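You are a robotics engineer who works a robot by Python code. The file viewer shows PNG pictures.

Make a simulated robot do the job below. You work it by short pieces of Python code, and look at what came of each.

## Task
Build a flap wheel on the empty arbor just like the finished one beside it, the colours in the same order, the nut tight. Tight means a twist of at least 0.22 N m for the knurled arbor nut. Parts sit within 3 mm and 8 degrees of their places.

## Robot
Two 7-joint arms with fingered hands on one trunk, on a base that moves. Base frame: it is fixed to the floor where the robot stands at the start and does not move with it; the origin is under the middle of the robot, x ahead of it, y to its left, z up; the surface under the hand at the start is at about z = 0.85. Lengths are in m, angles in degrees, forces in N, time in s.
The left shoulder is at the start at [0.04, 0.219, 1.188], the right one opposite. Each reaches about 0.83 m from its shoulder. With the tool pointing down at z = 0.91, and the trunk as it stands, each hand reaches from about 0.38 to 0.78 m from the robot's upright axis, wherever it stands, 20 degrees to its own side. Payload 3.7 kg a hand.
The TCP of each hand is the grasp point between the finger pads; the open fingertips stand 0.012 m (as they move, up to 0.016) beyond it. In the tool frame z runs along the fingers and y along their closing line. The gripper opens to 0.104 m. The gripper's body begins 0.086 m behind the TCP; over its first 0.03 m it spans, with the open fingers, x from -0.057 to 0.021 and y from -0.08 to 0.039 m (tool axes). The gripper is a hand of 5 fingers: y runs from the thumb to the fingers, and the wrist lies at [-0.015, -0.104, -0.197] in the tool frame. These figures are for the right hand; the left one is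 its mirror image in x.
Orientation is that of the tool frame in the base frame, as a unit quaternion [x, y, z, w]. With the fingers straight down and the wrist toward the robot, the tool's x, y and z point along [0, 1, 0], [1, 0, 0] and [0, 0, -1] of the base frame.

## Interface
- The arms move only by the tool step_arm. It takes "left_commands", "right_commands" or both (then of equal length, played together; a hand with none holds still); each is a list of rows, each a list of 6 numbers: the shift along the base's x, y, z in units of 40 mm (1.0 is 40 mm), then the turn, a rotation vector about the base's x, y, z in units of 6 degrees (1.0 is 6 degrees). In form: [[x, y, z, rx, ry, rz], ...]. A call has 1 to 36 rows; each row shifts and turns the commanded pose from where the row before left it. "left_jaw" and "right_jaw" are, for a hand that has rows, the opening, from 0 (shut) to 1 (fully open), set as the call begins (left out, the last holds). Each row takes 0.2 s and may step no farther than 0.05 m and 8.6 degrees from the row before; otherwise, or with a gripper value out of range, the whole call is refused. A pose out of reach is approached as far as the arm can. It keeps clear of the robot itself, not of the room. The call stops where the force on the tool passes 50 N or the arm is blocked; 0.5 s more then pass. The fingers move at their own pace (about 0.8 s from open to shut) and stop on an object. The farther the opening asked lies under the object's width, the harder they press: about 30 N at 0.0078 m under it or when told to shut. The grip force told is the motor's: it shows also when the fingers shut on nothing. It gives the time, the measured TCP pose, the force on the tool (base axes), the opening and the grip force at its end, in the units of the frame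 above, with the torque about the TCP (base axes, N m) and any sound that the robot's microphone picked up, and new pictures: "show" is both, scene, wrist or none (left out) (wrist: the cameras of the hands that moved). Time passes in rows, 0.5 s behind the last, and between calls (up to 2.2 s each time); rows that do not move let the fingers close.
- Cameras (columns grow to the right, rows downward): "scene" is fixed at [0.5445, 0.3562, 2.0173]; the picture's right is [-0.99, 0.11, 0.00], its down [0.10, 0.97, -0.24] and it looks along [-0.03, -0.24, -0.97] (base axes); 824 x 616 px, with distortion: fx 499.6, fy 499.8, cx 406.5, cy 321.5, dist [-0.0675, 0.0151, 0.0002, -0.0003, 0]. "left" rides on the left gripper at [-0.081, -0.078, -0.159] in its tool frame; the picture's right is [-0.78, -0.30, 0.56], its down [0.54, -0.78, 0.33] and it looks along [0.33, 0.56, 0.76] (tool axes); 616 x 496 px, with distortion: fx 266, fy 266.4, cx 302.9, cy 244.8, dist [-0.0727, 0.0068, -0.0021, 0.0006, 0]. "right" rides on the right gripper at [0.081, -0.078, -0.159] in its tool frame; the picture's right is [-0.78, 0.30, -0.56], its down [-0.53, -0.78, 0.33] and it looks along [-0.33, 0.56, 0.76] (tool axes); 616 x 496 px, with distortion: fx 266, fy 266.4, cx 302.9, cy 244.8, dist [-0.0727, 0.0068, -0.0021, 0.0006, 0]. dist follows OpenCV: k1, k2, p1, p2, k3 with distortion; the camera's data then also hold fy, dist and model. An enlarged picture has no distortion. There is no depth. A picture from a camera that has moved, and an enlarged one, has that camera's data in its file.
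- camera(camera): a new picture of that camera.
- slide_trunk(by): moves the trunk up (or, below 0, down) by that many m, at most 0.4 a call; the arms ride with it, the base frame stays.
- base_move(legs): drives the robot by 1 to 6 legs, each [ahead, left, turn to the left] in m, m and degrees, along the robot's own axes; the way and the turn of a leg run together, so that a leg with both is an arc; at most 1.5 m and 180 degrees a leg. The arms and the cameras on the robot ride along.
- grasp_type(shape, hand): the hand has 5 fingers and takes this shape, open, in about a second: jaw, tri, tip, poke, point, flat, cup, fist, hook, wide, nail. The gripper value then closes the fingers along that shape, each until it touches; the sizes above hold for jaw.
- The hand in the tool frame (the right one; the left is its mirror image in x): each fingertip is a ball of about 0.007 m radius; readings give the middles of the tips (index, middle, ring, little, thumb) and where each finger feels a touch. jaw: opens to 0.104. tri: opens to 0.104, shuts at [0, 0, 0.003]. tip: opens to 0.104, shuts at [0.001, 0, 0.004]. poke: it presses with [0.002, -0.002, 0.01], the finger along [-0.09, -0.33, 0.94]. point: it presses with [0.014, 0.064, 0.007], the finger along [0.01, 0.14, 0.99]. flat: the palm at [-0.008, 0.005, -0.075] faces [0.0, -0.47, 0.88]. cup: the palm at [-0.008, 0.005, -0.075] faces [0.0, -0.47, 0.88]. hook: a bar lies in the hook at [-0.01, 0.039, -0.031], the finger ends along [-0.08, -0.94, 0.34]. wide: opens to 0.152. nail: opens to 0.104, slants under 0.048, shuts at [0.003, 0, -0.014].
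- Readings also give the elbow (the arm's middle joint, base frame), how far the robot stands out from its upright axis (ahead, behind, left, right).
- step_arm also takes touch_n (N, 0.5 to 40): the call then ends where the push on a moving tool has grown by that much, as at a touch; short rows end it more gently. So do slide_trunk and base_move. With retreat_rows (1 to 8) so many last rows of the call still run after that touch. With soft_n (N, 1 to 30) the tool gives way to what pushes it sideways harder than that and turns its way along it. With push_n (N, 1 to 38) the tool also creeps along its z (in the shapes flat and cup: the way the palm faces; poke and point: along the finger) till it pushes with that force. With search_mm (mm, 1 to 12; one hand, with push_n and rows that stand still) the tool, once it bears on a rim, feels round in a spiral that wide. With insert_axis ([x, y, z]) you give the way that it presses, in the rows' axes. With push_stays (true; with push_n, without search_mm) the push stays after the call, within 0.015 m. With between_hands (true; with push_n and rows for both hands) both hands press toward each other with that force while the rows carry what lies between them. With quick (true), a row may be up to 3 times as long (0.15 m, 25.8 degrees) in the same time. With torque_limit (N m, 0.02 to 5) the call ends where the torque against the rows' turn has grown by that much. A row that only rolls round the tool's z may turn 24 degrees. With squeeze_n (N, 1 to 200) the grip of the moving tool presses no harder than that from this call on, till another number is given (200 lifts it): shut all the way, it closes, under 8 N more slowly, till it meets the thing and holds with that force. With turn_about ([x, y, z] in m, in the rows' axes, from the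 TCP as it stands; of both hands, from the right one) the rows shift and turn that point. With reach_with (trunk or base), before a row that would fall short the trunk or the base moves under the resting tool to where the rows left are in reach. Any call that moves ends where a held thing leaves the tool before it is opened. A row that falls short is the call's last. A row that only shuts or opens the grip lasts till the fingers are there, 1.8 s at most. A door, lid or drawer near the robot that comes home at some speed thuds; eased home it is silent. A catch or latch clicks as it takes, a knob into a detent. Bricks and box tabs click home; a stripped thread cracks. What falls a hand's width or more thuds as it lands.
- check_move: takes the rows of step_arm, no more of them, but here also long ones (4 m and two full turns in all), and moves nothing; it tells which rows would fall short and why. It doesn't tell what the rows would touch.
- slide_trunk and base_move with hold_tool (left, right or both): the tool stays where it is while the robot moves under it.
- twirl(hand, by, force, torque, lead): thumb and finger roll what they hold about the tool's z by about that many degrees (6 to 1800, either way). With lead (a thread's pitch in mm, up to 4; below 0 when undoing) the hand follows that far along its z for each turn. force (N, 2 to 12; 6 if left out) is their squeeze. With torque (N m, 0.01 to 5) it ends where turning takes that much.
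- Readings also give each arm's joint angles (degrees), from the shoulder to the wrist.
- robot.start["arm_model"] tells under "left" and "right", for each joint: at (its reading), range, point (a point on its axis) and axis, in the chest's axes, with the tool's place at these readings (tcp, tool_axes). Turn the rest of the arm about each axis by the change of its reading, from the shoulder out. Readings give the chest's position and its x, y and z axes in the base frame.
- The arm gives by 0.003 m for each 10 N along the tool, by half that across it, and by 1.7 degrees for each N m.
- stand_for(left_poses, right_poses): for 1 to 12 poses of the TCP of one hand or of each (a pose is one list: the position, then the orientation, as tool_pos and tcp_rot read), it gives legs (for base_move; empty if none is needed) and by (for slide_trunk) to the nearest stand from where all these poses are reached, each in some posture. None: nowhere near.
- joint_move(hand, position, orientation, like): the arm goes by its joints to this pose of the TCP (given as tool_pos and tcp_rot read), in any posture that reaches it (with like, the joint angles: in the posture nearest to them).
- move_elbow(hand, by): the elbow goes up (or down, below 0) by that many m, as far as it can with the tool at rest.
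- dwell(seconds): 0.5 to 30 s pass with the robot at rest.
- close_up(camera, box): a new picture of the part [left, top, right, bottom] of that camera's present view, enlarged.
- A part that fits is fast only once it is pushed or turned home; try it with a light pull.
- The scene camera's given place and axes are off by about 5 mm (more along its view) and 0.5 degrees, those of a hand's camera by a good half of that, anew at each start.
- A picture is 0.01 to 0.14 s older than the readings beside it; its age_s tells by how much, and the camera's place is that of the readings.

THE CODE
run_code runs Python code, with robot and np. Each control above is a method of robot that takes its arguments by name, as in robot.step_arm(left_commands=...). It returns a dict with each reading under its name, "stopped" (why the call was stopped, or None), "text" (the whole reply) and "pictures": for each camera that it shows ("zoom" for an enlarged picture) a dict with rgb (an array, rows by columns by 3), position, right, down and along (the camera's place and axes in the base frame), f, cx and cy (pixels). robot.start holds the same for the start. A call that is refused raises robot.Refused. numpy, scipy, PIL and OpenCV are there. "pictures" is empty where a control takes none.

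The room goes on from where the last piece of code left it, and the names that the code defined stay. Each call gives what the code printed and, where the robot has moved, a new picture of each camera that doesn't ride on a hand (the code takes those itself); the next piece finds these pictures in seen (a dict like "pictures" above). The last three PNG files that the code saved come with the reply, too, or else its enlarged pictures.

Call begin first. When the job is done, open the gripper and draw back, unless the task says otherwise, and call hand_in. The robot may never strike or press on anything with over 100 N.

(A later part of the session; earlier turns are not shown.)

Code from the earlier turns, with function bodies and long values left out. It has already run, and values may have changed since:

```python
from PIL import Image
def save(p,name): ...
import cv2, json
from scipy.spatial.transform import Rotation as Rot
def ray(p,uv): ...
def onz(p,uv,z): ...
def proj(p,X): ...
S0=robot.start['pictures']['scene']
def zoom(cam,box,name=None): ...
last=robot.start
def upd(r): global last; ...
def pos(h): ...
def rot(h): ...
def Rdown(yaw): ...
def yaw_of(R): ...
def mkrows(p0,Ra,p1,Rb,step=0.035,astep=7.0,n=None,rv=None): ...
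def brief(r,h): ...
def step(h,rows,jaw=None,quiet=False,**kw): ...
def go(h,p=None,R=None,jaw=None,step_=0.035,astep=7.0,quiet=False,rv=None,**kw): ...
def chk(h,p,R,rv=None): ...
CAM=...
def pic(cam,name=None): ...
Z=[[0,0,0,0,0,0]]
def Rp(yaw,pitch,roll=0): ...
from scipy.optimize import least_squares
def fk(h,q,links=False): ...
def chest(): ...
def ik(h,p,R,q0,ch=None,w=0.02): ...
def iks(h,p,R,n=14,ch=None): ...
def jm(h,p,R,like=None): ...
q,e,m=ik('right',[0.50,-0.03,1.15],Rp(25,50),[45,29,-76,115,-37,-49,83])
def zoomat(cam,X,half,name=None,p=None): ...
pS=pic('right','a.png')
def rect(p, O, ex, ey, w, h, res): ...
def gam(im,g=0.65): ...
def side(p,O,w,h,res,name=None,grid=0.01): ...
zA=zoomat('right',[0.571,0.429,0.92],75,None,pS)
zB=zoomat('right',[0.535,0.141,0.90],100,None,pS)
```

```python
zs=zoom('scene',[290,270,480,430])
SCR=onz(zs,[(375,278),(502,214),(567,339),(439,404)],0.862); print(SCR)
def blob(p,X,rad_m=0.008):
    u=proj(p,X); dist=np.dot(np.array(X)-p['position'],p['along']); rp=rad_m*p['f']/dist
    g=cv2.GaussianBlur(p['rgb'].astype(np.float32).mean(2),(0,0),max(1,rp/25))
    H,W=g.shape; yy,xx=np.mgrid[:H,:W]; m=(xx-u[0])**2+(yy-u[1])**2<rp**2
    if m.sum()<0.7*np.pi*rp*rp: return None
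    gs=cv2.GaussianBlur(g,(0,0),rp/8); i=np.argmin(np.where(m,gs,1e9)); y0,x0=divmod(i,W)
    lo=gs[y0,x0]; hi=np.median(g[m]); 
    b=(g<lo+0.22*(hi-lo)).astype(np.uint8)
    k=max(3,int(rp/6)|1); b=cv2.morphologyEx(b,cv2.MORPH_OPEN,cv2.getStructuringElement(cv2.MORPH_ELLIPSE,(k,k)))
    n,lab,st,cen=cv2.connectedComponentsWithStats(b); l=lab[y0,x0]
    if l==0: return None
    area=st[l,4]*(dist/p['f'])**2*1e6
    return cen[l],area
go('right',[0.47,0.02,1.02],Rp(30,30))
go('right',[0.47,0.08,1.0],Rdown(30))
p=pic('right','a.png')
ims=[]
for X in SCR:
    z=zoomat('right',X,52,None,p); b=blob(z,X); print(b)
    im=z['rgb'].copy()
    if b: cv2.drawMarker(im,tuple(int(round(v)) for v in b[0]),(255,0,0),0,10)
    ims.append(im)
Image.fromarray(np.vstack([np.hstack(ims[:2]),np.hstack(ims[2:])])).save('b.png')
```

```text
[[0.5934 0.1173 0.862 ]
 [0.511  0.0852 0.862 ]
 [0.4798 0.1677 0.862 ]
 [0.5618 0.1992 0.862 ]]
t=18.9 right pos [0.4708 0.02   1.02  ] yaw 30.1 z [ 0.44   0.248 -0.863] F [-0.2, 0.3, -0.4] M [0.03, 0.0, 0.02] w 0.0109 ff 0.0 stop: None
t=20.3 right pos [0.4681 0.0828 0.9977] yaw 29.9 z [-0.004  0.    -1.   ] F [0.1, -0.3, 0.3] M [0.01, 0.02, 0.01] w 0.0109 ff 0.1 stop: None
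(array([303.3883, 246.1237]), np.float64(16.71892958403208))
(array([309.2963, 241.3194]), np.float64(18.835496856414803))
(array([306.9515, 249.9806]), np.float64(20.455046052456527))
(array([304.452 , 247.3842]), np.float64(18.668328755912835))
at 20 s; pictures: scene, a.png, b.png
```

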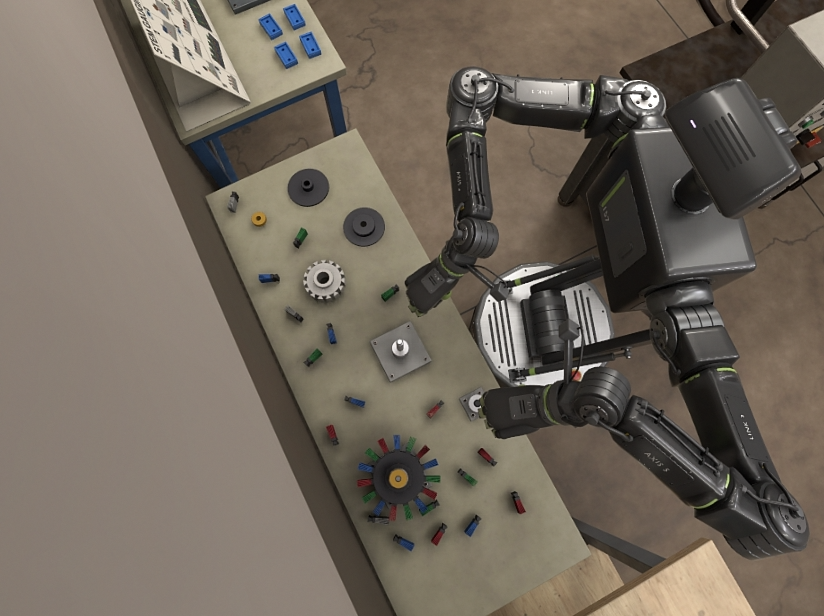

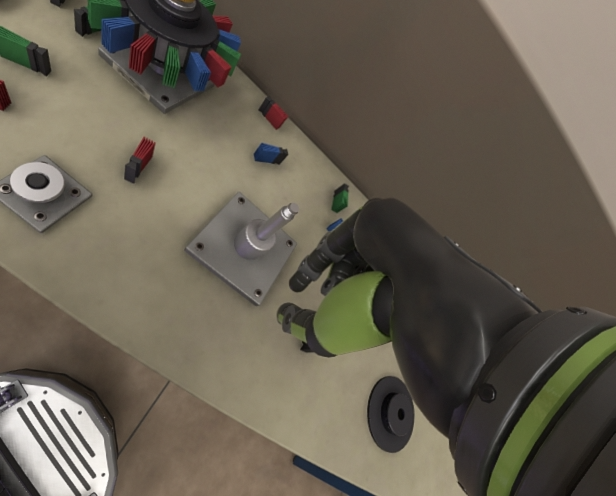

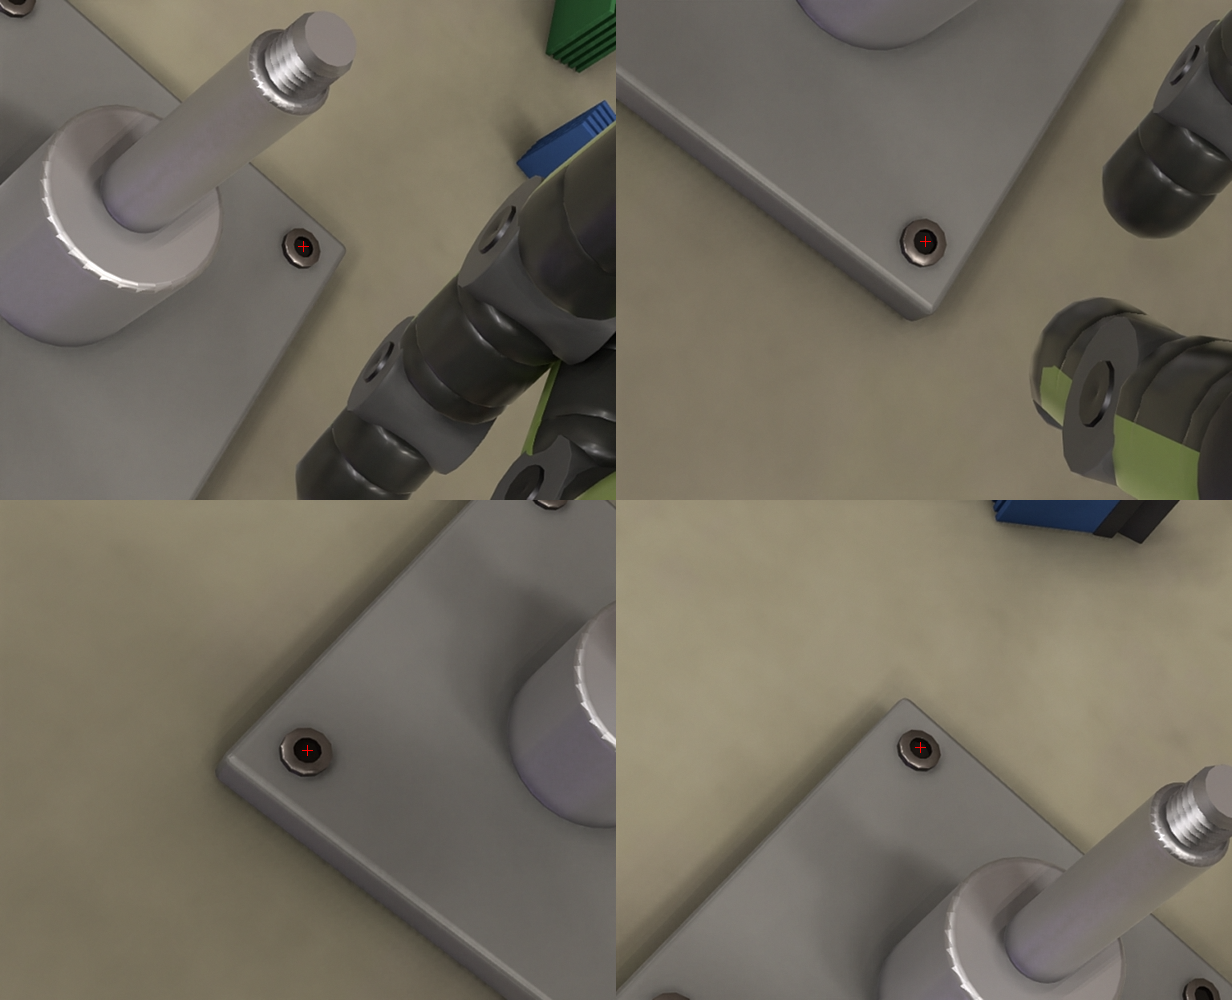

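```python
zw=zoomat('right',[0.374,0.263,0.86],52,'a.png',p)
r=step('right',Z*3); r=step('right',Z*3)
OBS=[]
def collect(h,pts,tag=None):
    p=pic(h); got=0
    for k,X in pts.items():
        u=proj(p,X)
        if not(20<u[0]<596 and 20<u[1]<476): continue
        v=X-p['position']; v/=np.linalg.norm(v)
        if -v[2]<0.45: continue
        z=zoomat(h,X,52,None,p); b=blob(z,X)
        if b and 8<b[1]<32:
            OBS.append(dict(h=h,k=k,uv=b[0],area=b[1],cam={a:z[a] for a in ('position','right','down','along','f','cx','cy')},tag=tag,tp=pos(h),q=last[h+'_joint angles'])); got+=1
    return got
PTS={i:SCR[i] for i in range(4)}
print(collect('right',PTS,0))
poses=[([0.50,0.06,0.995],Rdown(0)),([0.52,0.03,0.995],Rdown(-25)),([0.55,0.04,0.995],Rdown(60)),([0.56,0.07,0.995],Rdown(90)),([0.50,0.08,1.0],Rp(30,-15)),([0.50,0.08,1.0],Rp(30,20)),([0.50,0.08,1.0],Rp(30,0,20)),([0.50,0.08,1.0],Rp(30,0,-20))]
for P,R in poses:
    print(ik('right',P,R,last['right_joint angles'])[1:])
```

```text
t=20.9 right pos [0.4679 0.0833 0.9977] yaw 29.9 z [-0.003 -0.001 -1.   ] F [0.0, 0.7, -0.2] M [0.01, 0.0, 0.0] w 0.0109 ff 0.0 stop: None
t=21.6 right pos [0.4681 0.0831 0.9977] yaw 29.9 z [-0.003 -0.001 -1.   ] F [-0.3, -0.3, -0.1] M [-0.03, -0.03, 0.0] w 0.0109 ff 0.1 stop: None
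4
(np.float64(0.0006752517787714715), np.float64(30.93787991519416))
(np.float64(0.000984311426914346), np.float64(26.210288138234773))
(np.float64(0.00022042411359256083), np.float64(40.56997182727956))
(np.float64(0.0009668989759539895), np.float64(27.875686659776857))
(np.float64(0.0005930033339763194), np.float64(28.8050622421559))
(np.float64(0.0003998282304458049), np.float64(34.070639306396785))
(np.float64(0.0001538487890587232), np.float64(43.31019694260789))
(np.float64(0.0007747616412548655), np.float64(26.080442512660248))
at 22 s; pictures: scene, a.png
```

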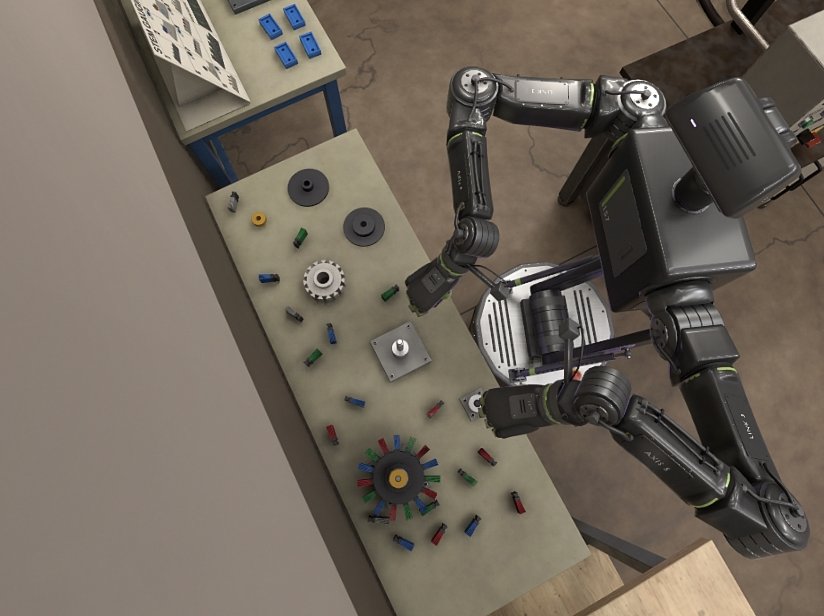

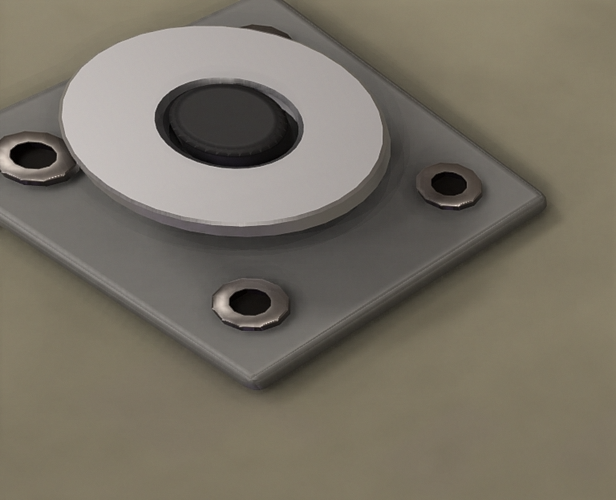

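```python
print(last['chest position'],last['trunk travel left (down, up)'])
W=onz(zw,[(33,155),(250,301),(449,183)],0.857); print(W)
W4=W[0]+W[2]-W[1]
for i,X in enumerate(list(W)+[W4]): PTS[4+i]=X
print(collect('right',{k:PTS[k] for k in (4,5,6)},0))
for i,(P,R) in enumerate(poses):
    r=go('right',P,R)
    if r['stopped']: break
    print(collect('right',{k:PTS[k] for k in range(7)},i+1),last['chest position'])
```

```text
[0.0026, 0.0018, 1.1876] [-0.425, 0.046]
[[0.3475 0.295  0.857 ]
 [0.3616 0.2596 0.857 ]
 [0.397  0.2735 0.857 ]]
2
t=23.0 right pos [0.5005 0.0582 0.9959] yaw -0.2 z [-0.003  0.006 -1.   ] F [0.7, 0.0, 0.4] M [-0.02, -0.01, 0.0] w 0.0109 ff 0.1 stop: None
4 [0.0028, 0.002, 1.1876]
t=24.2 right pos [0.5206 0.031  0.9957] yaw -24.9 z [-0.001 -0.006 -1.   ] F [-0.3, 0.7, 0.6] M [-0.05, -0.01, 0.02] w 0.0109 ff 0.2 stop: None
4 [0.0024, 0.0018, 1.1937]
t=27.2 right pos [0.5511 0.0387 0.9966] yaw 60.0 z [-0.002  0.009 -1.   ] F [0.2, 0.7, -0.1] M [0.01, 0.0, 0.02] w 0.0109 ff 0.0 stop: None
7 [0.002, 0.0023, 1.1995]
t=28.7 right pos [0.5609 0.071  0.9939] yaw 90.1 z [ 0.006 -0.002 -1.   ] F [-0.1, 0.4, -0.5] M [0.04, -0.02, 0.0] w 0.0109 ff 0.1 stop: None
5 [0.002, 0.0027, 1.1995]
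t=30.9 right pos [0.4985 0.0807 1.0002] yaw 29.6 z [-0.223 -0.132 -0.966] F [0.5, -0.2, -0.9] M [0.02, 0.02, -0.02] w 0.0109 ff 0.2 stop: None
6 [0.0029, 0.0009, 1.1937]
t=32.5 right pos [0.5005 0.0791 1.0003] yaw 30.1 z [ 0.298  0.174 -0.939] F [-1.0, 0.0, 0.3] M [-0.01, -0.06, 0.02] w 0.0109 ff 0.0 stop: None
4 [0.0014, 0.0023, 1.1947]
t=34.0 right pos [0.5005 0.0805 1.0018] yaw 30.1 z [-0.173  0.3   -0.938] F [0.6, -0.2, 0.8] M [-0.08, -0.01, 0.05] w 0.0109 ff 0.0 stop: None
6 [0.0014, 0.0015, 1.1924]
t=35.5 right pos [0.4997 0.0803 0.9968] yaw 29.9 z [ 0.172 -0.3   -0.938] F [0.2, 0.6, -0.7] M [0.01, 0.02, 0.01] w 0.0109 ff 0.1 stop: None
4 [0.002, 0.0029, 1.1927]
at 35 s; pictures: scene, 118_zoom.png, 119_zoom.png, 120_zoom.png
```

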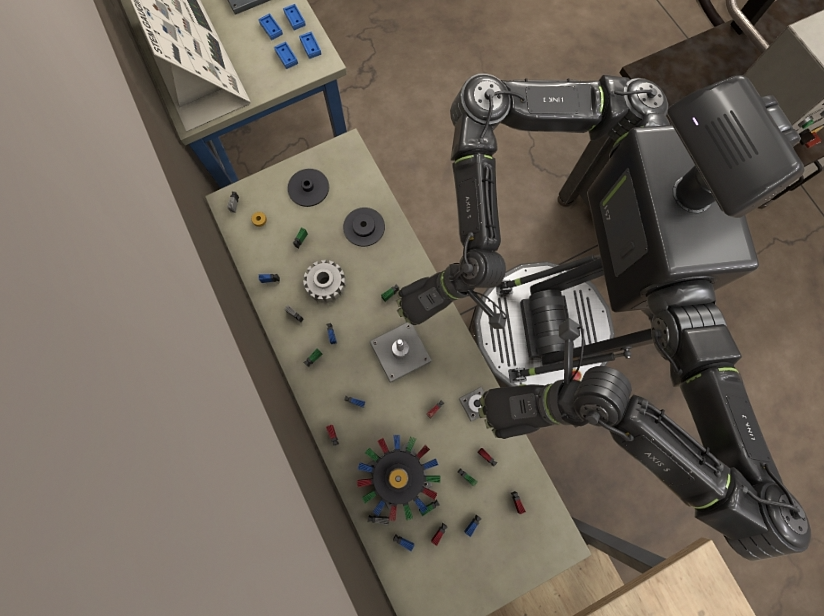

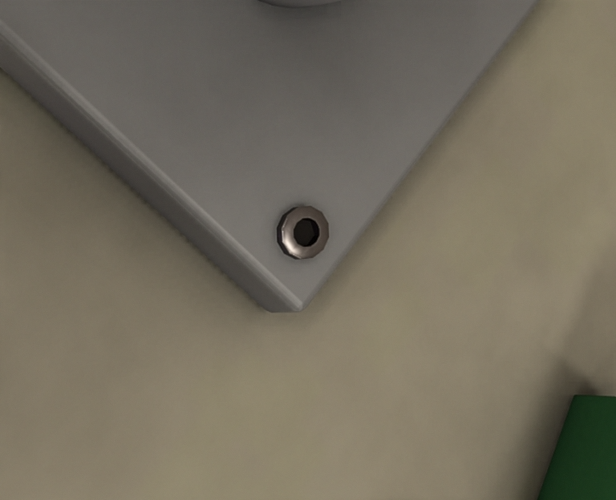

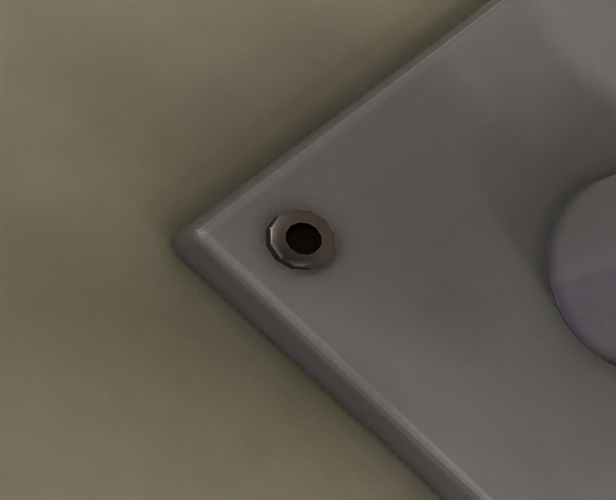

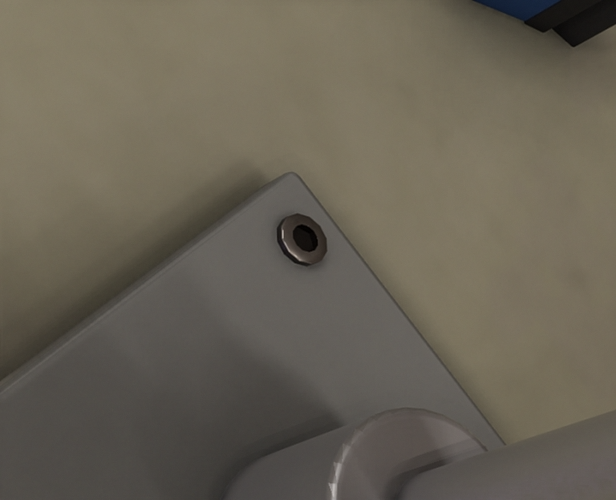

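```python
CAL={'left':np.zeros(6),'right':np.zeros(6),'scene':np.zeros(6)}
def fix(p,d):
    Rc=np.array([p['right'],p['down'],p['along']]).T
    U,_,Vt=np.linalg.svd(Rc); Rc=U@Vt
    q=dict(p); q['position']=p['position']+Rc@d[:3]; R2=Rc@Rot.from_rotvec(d[3:]).as_matrix()
    q['right'],q['down'],q['along']=R2[:,0],R2[:,1],R2[:,2]; return q
def bundle(obs,verbose=True):
    hs=sorted({o['h'] for o in obs}); ks=sorted({o['k'] for o in obs})
    x0=np.r_[np.zeros(6*len(hs)),np.concatenate([PTS[k] for k in ks])]
    def res(x,prior=True):
        out=[]
        for o in obs:
            d=x[6*hs.index(o['h']):][:6]; X=x[6*len(hs)+3*ks.index(o['k']):][:3]
            c=fix(o['cam'],d); e=(proj(c,X)-o['uv'])*np.dot(X-c['position'],c['along'])/c['f']*1000
            out+=list(e)
        if prior:
            for i in range(len(hs)): out+=list(x[6*i:6*i+3]/0.003*0.2)+list(x[6*i+3:6*i+6]/0.005*0.2)
        return np.array(out)
    s=least_squares(res,x0,loss='soft_l1',f_scale=0.3,x_scale=0.001)
    e=res(s.x,False).reshape(-1,2)
    for i,h in enumerate(hs):
        CAL[h]=s.x[6*i:6*i+6].copy(); print(h,'dt mm',CAL[h][:3]*1000,'dr deg',np.degrees(CAL[h][3:]))
    P={k:s.x[6*len(hs)+3*i:][:3].copy() for i,k in enumerate(ks)}
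    print('rms mm',np.sqrt((e**2).mean()),'median',np.median(np.abs(e)))
    if verbose:
        for t in sorted({(o['h'],o['tag']) for o in obs}):
            print(t,' '.join('%d:(%.2f,%.2f)'%(o['k'],*e[i]) for i,o in enumerate(obs) if (o['h'],o['tag'])==t))
    return P
P=bundle(OBS)
for k in P: print(k,P[k])
print([np.linalg.norm(P[i]-P[(i+1)%4]) for i in range(4)], np.mean([P[i] for i in range(4)],0))
Image.fromarray(np.zeros((8,8,3),np.uint8)).save('a.png')
```

```text
right dt mm [ 1.3611 -2.4471  2.0149] dr deg [ 0.1566  0.0743 -0.7494]
rms mm 0.7956700598466225 median 0.27215909709827546
('right', 0) 0:(0.04,-0.77) 1:(-0.15,-0.63) 2:(-0.25,-0.89) 3:(0.09,-0.94) 5:(-0.14,-1.31) 6:(-0.10,-1.33)
('right', 1) 0:(-0.41,0.14) 1:(-0.29,0.02) 2:(-0.38,0.12) 3:(-0.29,0.14)
('right', 2) 0:(0.15,-0.44) 1:(0.14,-0.45) 2:(0.03,-0.10) 3:(-0.12,-0.20)
('right', 3) 0:(-0.34,1.27) 1:(-0.35,1.29) 2:(-0.46,1.17) 3:(-0.33,1.27) 4:(0.51,-0.12) 5:(-0.83,0.24) 6:(-0.72,0.25)
('right', 4) 0:(0.02,-0.18) 1:(0.27,-0.18) 2:(0.18,-0.09) 5:(0.35,-0.65) 6:(0.29,-0.59)
('right', 5) 0:(-0.01,-0.26) 1:(-0.09,-0.27) 2:(-0.10,-0.31) 3:(-0.11,-0.19) 5:(0.18,-0.05) 6:(0.12,-0.05)
('right', 6) 0:(-0.18,0.06) 1:(0.02,-0.05) 2:(0.03,-0.24) 3:(-0.02,-0.29)
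('right', 7) 1:(-0.09,2.32) 2:(0.27,2.49) 3:(0.04,3.34) 4:(-0.18,0.52) 5:(0.58,1.96) 6:(0.74,2.18)
('right', 8) 0:(1.35,0.65) 1:(1.06,0.57) 2:(1.27,0.63) 3:(1.43,0.74)
0 [0.5952 0.1214 0.8645]
1 [0.5138 0.0884 0.8645]
2 [0.4807 0.1697 0.8645]
3 [0.5619 0.2026 0.8647]
4 [0.3479 0.2992 0.8544]
5 [0.3642 0.2578 0.8607]
6 [0.3989 0.2719 0.8606]
[np.float64(0.08781942302344163), np.float64(0.08776486024222416), np.float64(0.08761484157345535), np.float64(0.08774718652981042)] [0.5379 0.1455 0.8646]
at 35 s; pictures: a.png
```

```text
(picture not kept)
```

```python
for k in (0,1,2,3,5,6): PTS[k]=P[k]
PTS[4]=np.array([*(P[5][:2]+Rot.from_euler('z',90,degrees=True).apply(P[6]-P[5])[:2]),P[5][2]])
def screw_obs(h,keys=(0,1,2,3),p=None):
    p=fix(p or pic(h),CAL[h]); out=[]
    for k in keys:
        X=PTS[k]; u=proj(p,X)
        if not(20<u[0]<596 and 20<u[1]<476): continue
        z=fix(zoomat(h,X,52,None,p),CAL[h]); b=blob(z,X)
        if b and 8<b[1]<32: out.append((k,z,b[0]))
    return out
def offs(obs):
    def res(t):
        return np.concatenate([(proj(z,PTS[k]-t)-uv)*np.dot(PTS[k]-z['position'],z['along'])/z['f']*1000 for k,z,uv in obs])
    s=least_squares(res,np.zeros(3),x_scale=0.001); return s.x,np.sqrt((s.fun**2).mean())
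def blank(): Image.fromarray(np.zeros((8,8,3),np.uint8)).save('a.png')
go('right',[0.48,0.08,0.995],Rdown(30))
def meas():
    t,e=offs(screw_obs('right')); print('   read',pos('right')*1000,'true-read',(t*1000).round(2),'true',((pos('right')+t)*1000).round(2),'rms %.2f'%e)
meas()
for d in [(0,0,0),(1,0,0),(1,0,0),(-1,0,0),(-1,0,0),(0,1,0),(0,1,0),(0,-1,0),(0,-1,0),(0,0,1),(0,0,-1),(0,0,20),(0,0,-20)]:
    print(d); step('right',[[d[0]/40,d[1]/40,d[2]/40,0,0,0]],quiet=True); meas()
blank()
```

```text
t=36.5 right pos [0.4805 0.0778 0.9959] yaw 29.9 z [-0.005 -0.004 -1.   ] F [0.0, -0.6, -0.4] M [0.0, 0.01, 0.02] w 0.0109 ff 0.1 stop: None
   read [480.5  77.8 995.9] true-read [ 0.5  -0.76 -0.45] true [481.    77.04 995.45] rms 0.03
(0, 0, 0)
   read [480.2  78.1 995.8] true-read [ 0.51 -0.89 -0.49] true [480.71  77.21 995.31] rms 0.04
(1, 0, 0)
   read [480.4  80.3 995.6] true-read [ 0.91 -1.21  0.74] true [481.31  79.09 996.34] rms 0.10
(1, 0, 0)
   read [481.6  79.4 995.8] true-read [0.65 0.06 0.09] true [482.25  79.46 995.89] rms 0.05
(-1, 0, 0)
   read [480.6  79.2 996.2] true-read [-0.38 -0.44 -0.42] true [480.22  78.76 995.78] rms 0.06
(-1, 0, 0)
   read [479.1  78.7 993. ] true-read [-0.72 -1.5  -0.08] true [478.38  77.2  992.92] rms 0.07
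(0, 1, 0)
   read [478.7  79.3 994.6] true-read [ 1.07 -2.24 -0.06] true [479.77  77.06 994.54] rms 0.10
(0, 1, 0)
   read [478.2  79.9 994. ] true-read [ 0.25 -1.34  1.08] true [478.45  78.56 995.08] rms 0.05
(0, -1, 0)
   read [480.2  81.4 996. ] true-read [-0.51 -0.28 -1.21] true [479.69  81.12 994.79] rms 0.06
(0, -1, 0)
   read [480.6  80.  994.6] true-read [-0.95 -0.39  0.44] true [479.65  79.61 995.04] rms 0.06
(0, 0, 1)
   read [480.4  77.2 997. ] true-read [ 0.2  -1.66 -0.11] true [480.6   75.54 996.89] rms 0.05
(0, 0, -1)
   read [481.8  80.1 995.3] true-read [ 0.37 -1.07  1.01] true [482.17  79.03 996.31] rms 0.11
(0, 0, 20)
   read [ 479.6   78.1 1014.3] true-read [ 0.13 -1.22  0.54] true [ 479.73   76.88 1014.84] rms 0.07
(0, 0, -20)
   read [478.8  79.1 995.8] true-read [-0.58  0.06 -0.61] true [478.22  79.16 995.19] rms 0.04
at 43 s; pictures: scene, a.png
```

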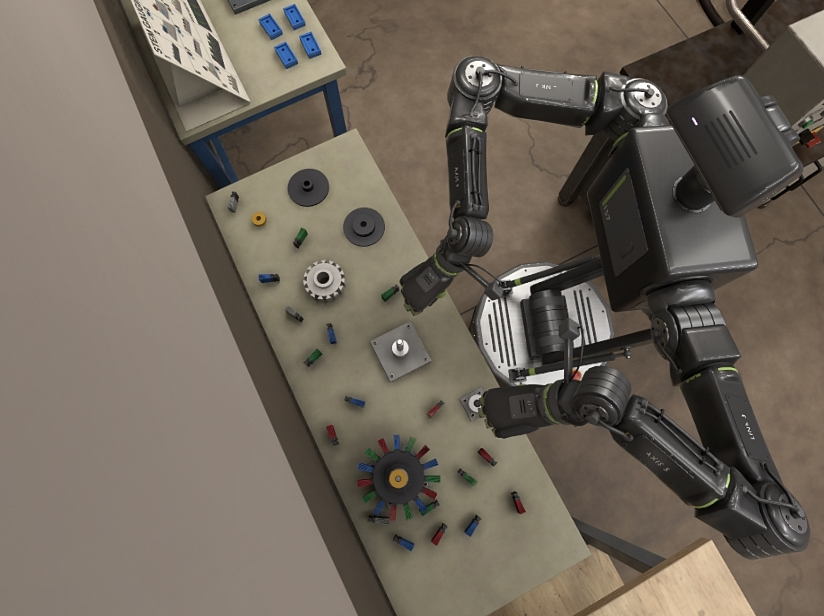

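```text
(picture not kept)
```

```python
def pnp(obs,h,prior=True):
    c=pos(h)
    def res(x):
        Rx=Rot.from_rotvec(x[3:])
        out=[(proj(z,Rx.inv().apply(PTS[k]-c-x[:3])+c)-uv)*np.dot(PTS[k]-z['position'],z['along'])/z['f']*1000 for k,z,uv in obs]
        return np.r_[np.concatenate(out),x[3:]/0.005*0.04]
    s=least_squares(res,np.zeros(6),x_scale=0.001); return s.x,np.sqrt((s.fun[:-3]**2).mean())
def meas(h='right'):
    o=screw_obs(h,(0,1,2,3,4,5,6)); x,e=pnp(o,h); Rt=Rot.from_rotvec(x[3:])*rot(h)
    print('   read',pos(h)*1000,'t-r',(x[:3]*1000).round(2),np.degrees(x[3:]).round(2),'true',((pos(h)+x[:3])*1000).round(2),np.degrees((Rt*Rdown(30).inv()).as_rotvec()).round(2),'rms %.2f'%e,len(o))
go('right',[0.47,0.085,0.995],Rdown(30)); go('right',[0.47,0.085,0.93],Rdown(30)); meas()
for b in (-0.003,-0.003,-0.01,0.016):
    r=upd(robot.slide_trunk(by=b)); print('trunk',b,r['t'],r['chest position']); meas()
r=upd(robot.slide_trunk(by=-0.005,touch_n=3)); print('trunk touch',r['t'],r['chest position']); meas()
r=upd(robot.slide_trunk(by=0.005)); print('trunk',r['t'],r['chest position']); meas()
for i in range(3):
    r=step('right',Z*1,push_n=1); meas()
print(r['text'])
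blank()
```

```text
t=43.5 right pos [0.4715 0.0852 0.9945] yaw 30.0 z [ 0.003  0.001 -1.   ] F [-0.1, -0.2, 0.3] M [-0.02, -0.01, -0.02] w 0.0109 ff 0.0 stop: None
t=44.3 right pos [0.4694 0.0844 0.9317] yaw 30.0 z [ 0.001  0.002 -1.   ] F [-0.7, 0.2, -0.5] M [0.0, 0.01, 0.0] w 0.0109 ff 0.1 stop: None
   read [469.4  84.4 931.7] t-r [ 0.02 -1.32 -1.27] [-0.06  0.21 -0.2 ] true [469.42  83.08 930.43] [ 0.04  0.15 -0.21] rms 0.13 6
trunk -0.003 45.0 [0.0025, 0.0014, 1.1906]
   read [468.2  82.5 927.3] t-r [ 0.01 -0.17 -4.73] [ 1.11 -1.21 -0.28] true [468.21  82.33 922.57] [ 1.21 -1.27 -0.28] rms 2.06 6
trunk -0.003 45.7 [0.0025, 0.0016, 1.1869]
   read [469.4  84.4 926.2] t-r [-1.31 -1.1  -0.46] [ 0.15  0.02 -0.1 ] true [468.09  83.3  925.74] [ 0.2  -0.13 -0.1 ] rms 0.06 4
trunk -0.01 46.5 [0.0009, 0.0019, 1.1765]
   read [468.5  85.1 916. ] t-r [3.88 1.51 2.21] [-1.31  0.82  0.18] true [472.38  86.61 918.21] [-1.11  0.71  0.18] rms 2.04 5
trunk 0.016 47.4 [0.0029, 0.0022, 1.192]
   read [468.7  84.7 930.7] t-r [ 0.72 -1.79  0.3 ] [-0.12  0.28 -0.03] true [469.42  82.91 931.  ] [ 0.07  0.17 -0.04] rms 0.14 6
trunk touch 48.5 [0.0017, 0.0027, 1.1872]
   read [470.4  82.8 927.1] t-r [-1.44  0.59 -6.29] [ 1.31 -1.71 -0.6 ] true [468.96  83.39 920.81] [ 1.5  -1.83 -0.6 ] rms 2.21 5
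trunk 49.3 [0.0027, 0.0018, 1.1909]
   read [469.2  84.  932.4] t-r [-0.4  -1.27  1.19] [-0.04  0.12 -0.2 ] true [468.8   82.73 933.59] [ 0.06  0.06 -0.2 ] rms 0.10 6
t=49.7 right pos [0.469  0.0842 0.9328] yaw 30.0 z [ 0.002  0.003 -1.   ] F [0.8, -0.1, -0.7] M [0.02, -0.07, -0.03] w 0.0109 ff 0.1 stop: None
   read [469.   84.2 932.8] t-r [-0.43 -1.4   1.1 ] [ 0.    0.11 -0.19] true [468.57  82.8  933.9 ] [ 0.2  -0.01 -0.19] rms 0.11 6
t=50.1 right pos [0.4691 0.0843 0.9326] yaw 30.0 z [ 0.002  0.003 -1.   ] F [-0.4, -0.1, 0.4] M [0.03, -0.01, 0.01] w 0.0109 ff 0.1 stop: None
   read [469.1  84.3 932.6] t-r [-0.44 -1.36  1.09] [-0.02  0.13 -0.18] true [468.66  82.94 933.69] [ 0.18  0.01 -0.19] rms 0.11 6
t=50.5 right pos [0.4669 0.0841 0.929 ] yaw 30.0 z [ 0.001  0.002 -1.   ] F [0.0, 0.4, 0.2] M [0.0, 0.02, 0.0] w 0.0109 ff 0.1 stop: None
   read [466.9  84.1 929. ] t-r [-1.1  -1.34  0.5 ] [ 0.2  -0.05 -0.19] true [465.8   82.76 929.5 ] [ 0.3  -0.11 -0.19] rms 0.06 5
t: 50.5
left_tool_pos: [0.3804, 0.3078, 1.1489]
left_tcp_rot: [0.707, 0.707, -0.002, 0.001]
left_force: [-0.1, 0.0, 0.6]
left_moment: [0.03, 0.02, -0.04]
left_width: 0.0084
left_finger_force: 0.1
left_shape: tip
left_fingertips: [[-0.0005, 0.0118, 0.0044], [0.0089, -0.0046, -0.047], [0.0247, -0.007, -0.0554], [0.0361, -0.0079, -0.0616], [-0.0008, -0.0128, 0.003]]
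left_joint angles: [-0.3, 109.1, 26.2, 129.0, 94.2, -70.8, 48.6]
left_elbow: [0.0568, 0.516, 1.3003]
right_tool_pos: [0.4669, 0.0841, 0.929]
right_tcp_rot: [0.5, 0.866, 0.001, 0.0]
right_force: [0.0, 0.4, 0.2]
right_moment: [0.0, 0.02, 0.0]
right_width: 0.0109
right_finger_force: 0.1
right_shape: tip
right_fingertips: [[0.0009, 0.0118, 0.0035], [-0.0081, -0.0031, -0.0472], [-0.025, -0.0074, -0.0553], [-0.0364, -0.0073, -0.0615], [0.0006, -0.0129, 0.0031]]
right_joint angles: [89.6, 12.6, -101.4, 100.4, 51.9, -62.1, 70.6]
right_elbow: [0.3527, -0.2684, 1.1876]
right joints allow a turn about the tool's z of: [120.0, -130.0]
trunk travel left (down, up): [-0.429, 0.042]
robot x, y, heading: [0.0007, 0.0016, 0.1]
stands out: [0.521, 0.323, 0.595, 0.324]
chest position: [0.0025, 0.0019, 1.1908]
chest axes: [[1.0, 0.0, -0.0017], [0.0, 1.0, -0.0018], [0.0017, 0.0018, 1.0]]
at 51 s; pictures: scene, a.png
```

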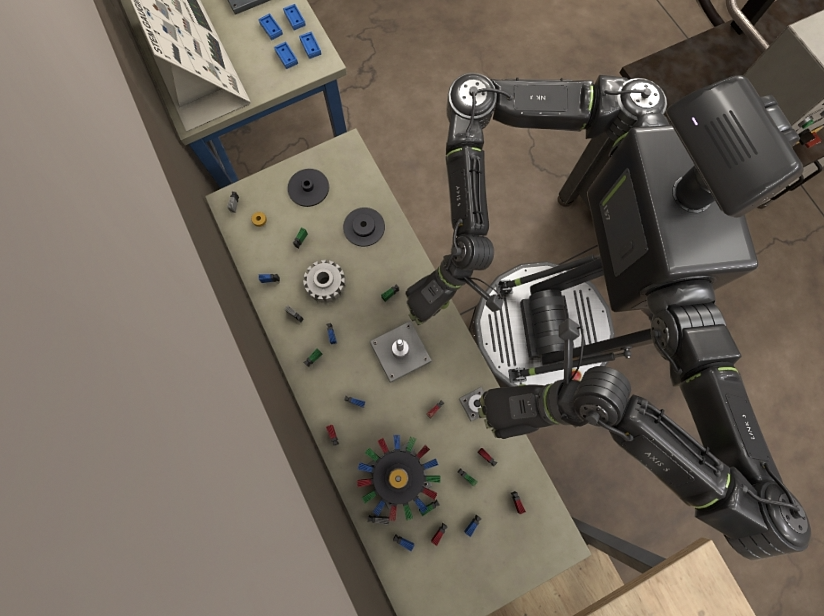

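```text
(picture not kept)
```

```python
def cpic(h,name=None): return fix(pic(h,name),CAL[h])
def czoom(h,X,half=52,name=None,p=None): return fix(zoomat(h,X,half,name,p or cpic(h)),CAL[h])
def top(p,O,w,res,name=None,g=0.6,ang=0,grid=None):
    a=np.radians(ang); ex=np.array([np.cos(a),np.sin(a),0]); ey=np.array([-np.sin(a),np.cos(a),0])
    im=gam(rect(p,O,ex,ey,w,w,res),g).copy()
    if grid:
        n=im.shape[0]
        for i in np.arange(-int(w/2/grid),int(w/2/grid)+1):
            for j in np.arange(-int(w/2/grid),int(w/2/grid)+1):
                cv2.circle(im,(int(round(n/2+i*grid/res)),int(round(n/2+j*grid/res))),3 if i==j==0 else 1,(255,255,0),-1)
    if name: Image.fromarray(im).save(name)
    return im
go('right',[0.47,0.0,0.96],Rdown(10))
G=onz(S0,(390,292),0.868); print(G)
Rr=Rdown(-20); off=Rr.apply(CAM['right'][0]); print(off)
go('right',[G[0]-off[0],G[1]-off[1],0.94],Rr)
z1=czoom('right',[G[0],G[1],0.88],52,'a.png')
top(z1,[G[0],G[1],0.882],0.07,0.00007,'b.png',grid=0.01)
zh=czoom('right',[0.70,-0.045,0.88],100,'c.png')
```

```text
t=51.7 right pos [ 0.4719 -0.0015  0.9619] yaw 10.1 z [ 0.004  0.005 -1.   ] F [-0.8, 0.5, -0.2] M [0.01, 0.0, -0.03] w 0.0109 ff 0.0 stop: None
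[ 0.5464 -0.0014  0.868 ]
[-0.0456  0.1028  0.159 ]
t=53.2 right pos [ 0.5909 -0.1025  0.9387] yaw -19.8 z [-0.004 -0.005 -1.   ] F [-0.8, -0.9, 0.3] M [-0.01, -0.02, -0.03] w 0.0109 ff 0.1 stop: None
at 53 s; pictures: scene, a.png, b.png, c.png
```

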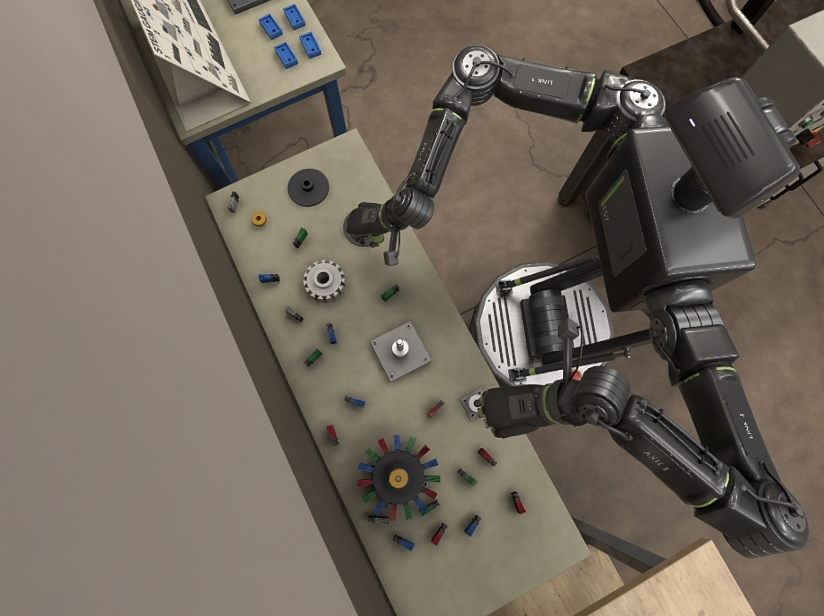

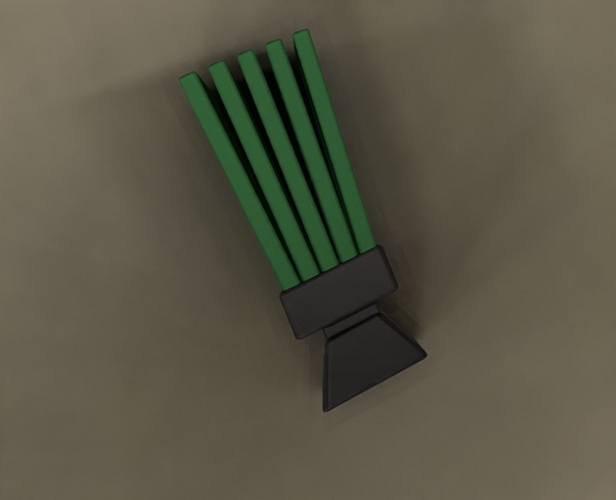

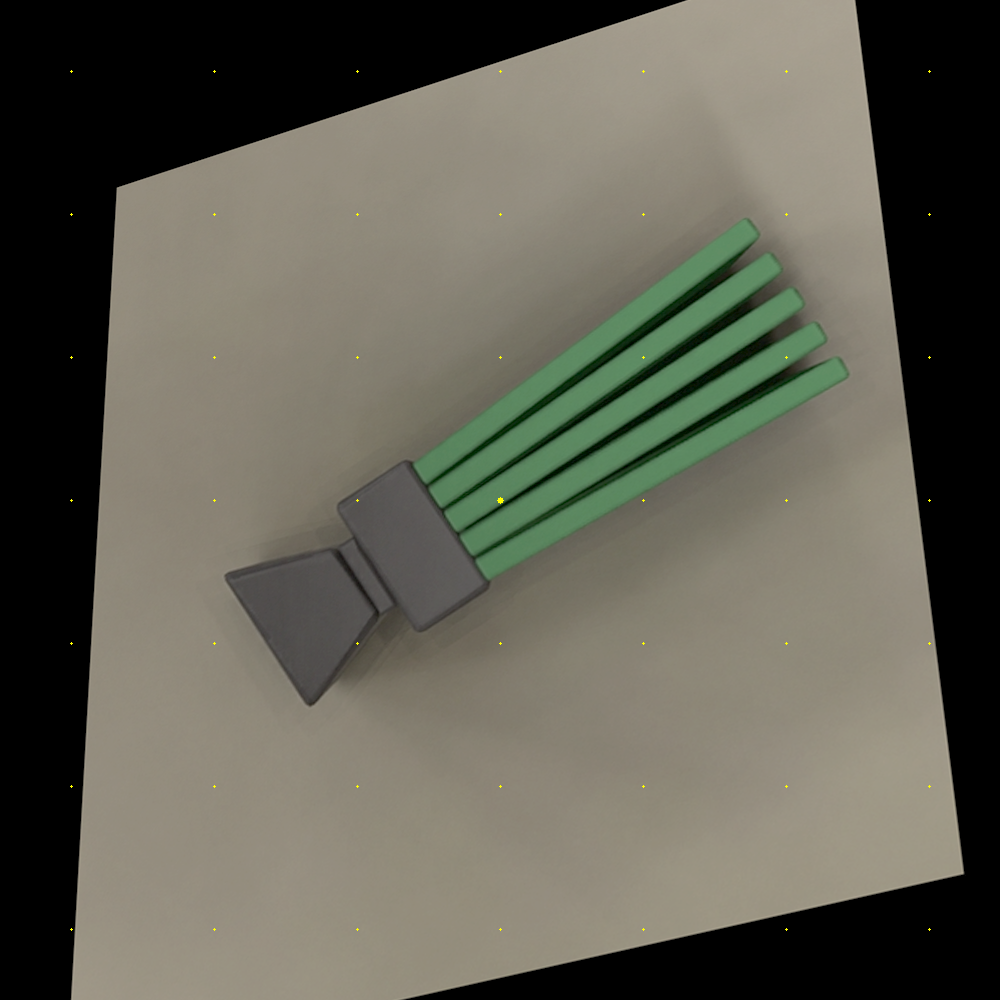

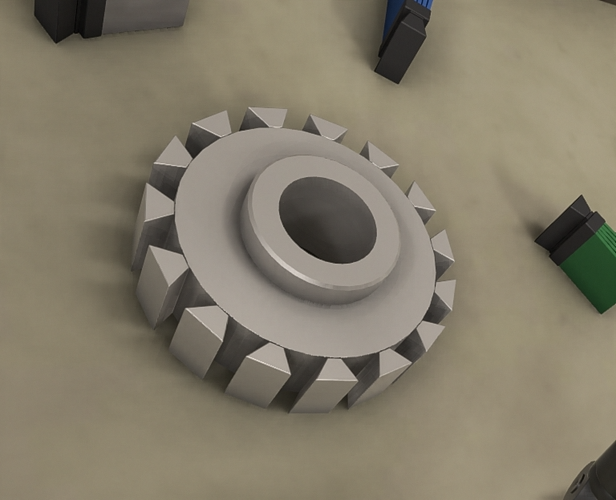

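```python
Rr=Rdown(-50); off=Rr.apply(CAM['right'][0]); Hc=np.array([0.700,-0.043,0.882])
P1=[Hc[0]-off[0]-0.01,Hc[1]-off[1],0.94]; print(P1,chk('right',P1,Rr))
go('right',P1,Rr)
p=cpic('right')
z2=czoom('right',Hc,110,'a.png',p)
top(z2,Hc,0.12,0.00012,'b.png',grid=0.01)
z3=czoom('right',Hc+[-0.03,0,0],52,None,p)
top(z3,Hc+[-0.03,0,0],0.06,0.00006,'c.png',grid=0.01);
```

```text
[np.float64(0.6780878336629128), np.float64(-0.15481726294788997), 0.94] every row is in reach
right fingertips at the last pose, as now bent (base frame): [[0.688, -0.163, 0.936], [0.67, -0.158, 0.987], [0.655, -0.165, 0.995], [0.646, -0.172, 1.002], [0.671, -0.144, 0.937]]
t=54.6 right pos [ 0.6771 -0.1526  0.9394] yaw -50.1 z [-0.     0.006 -1.   ] F [0.7, 0.8, 1.0] M [-0.01, -0.01, -0.01] w 0.0109 ff 0.1 stop: None
at 55 s; pictures: scene, a.png, b.png, c.png
```

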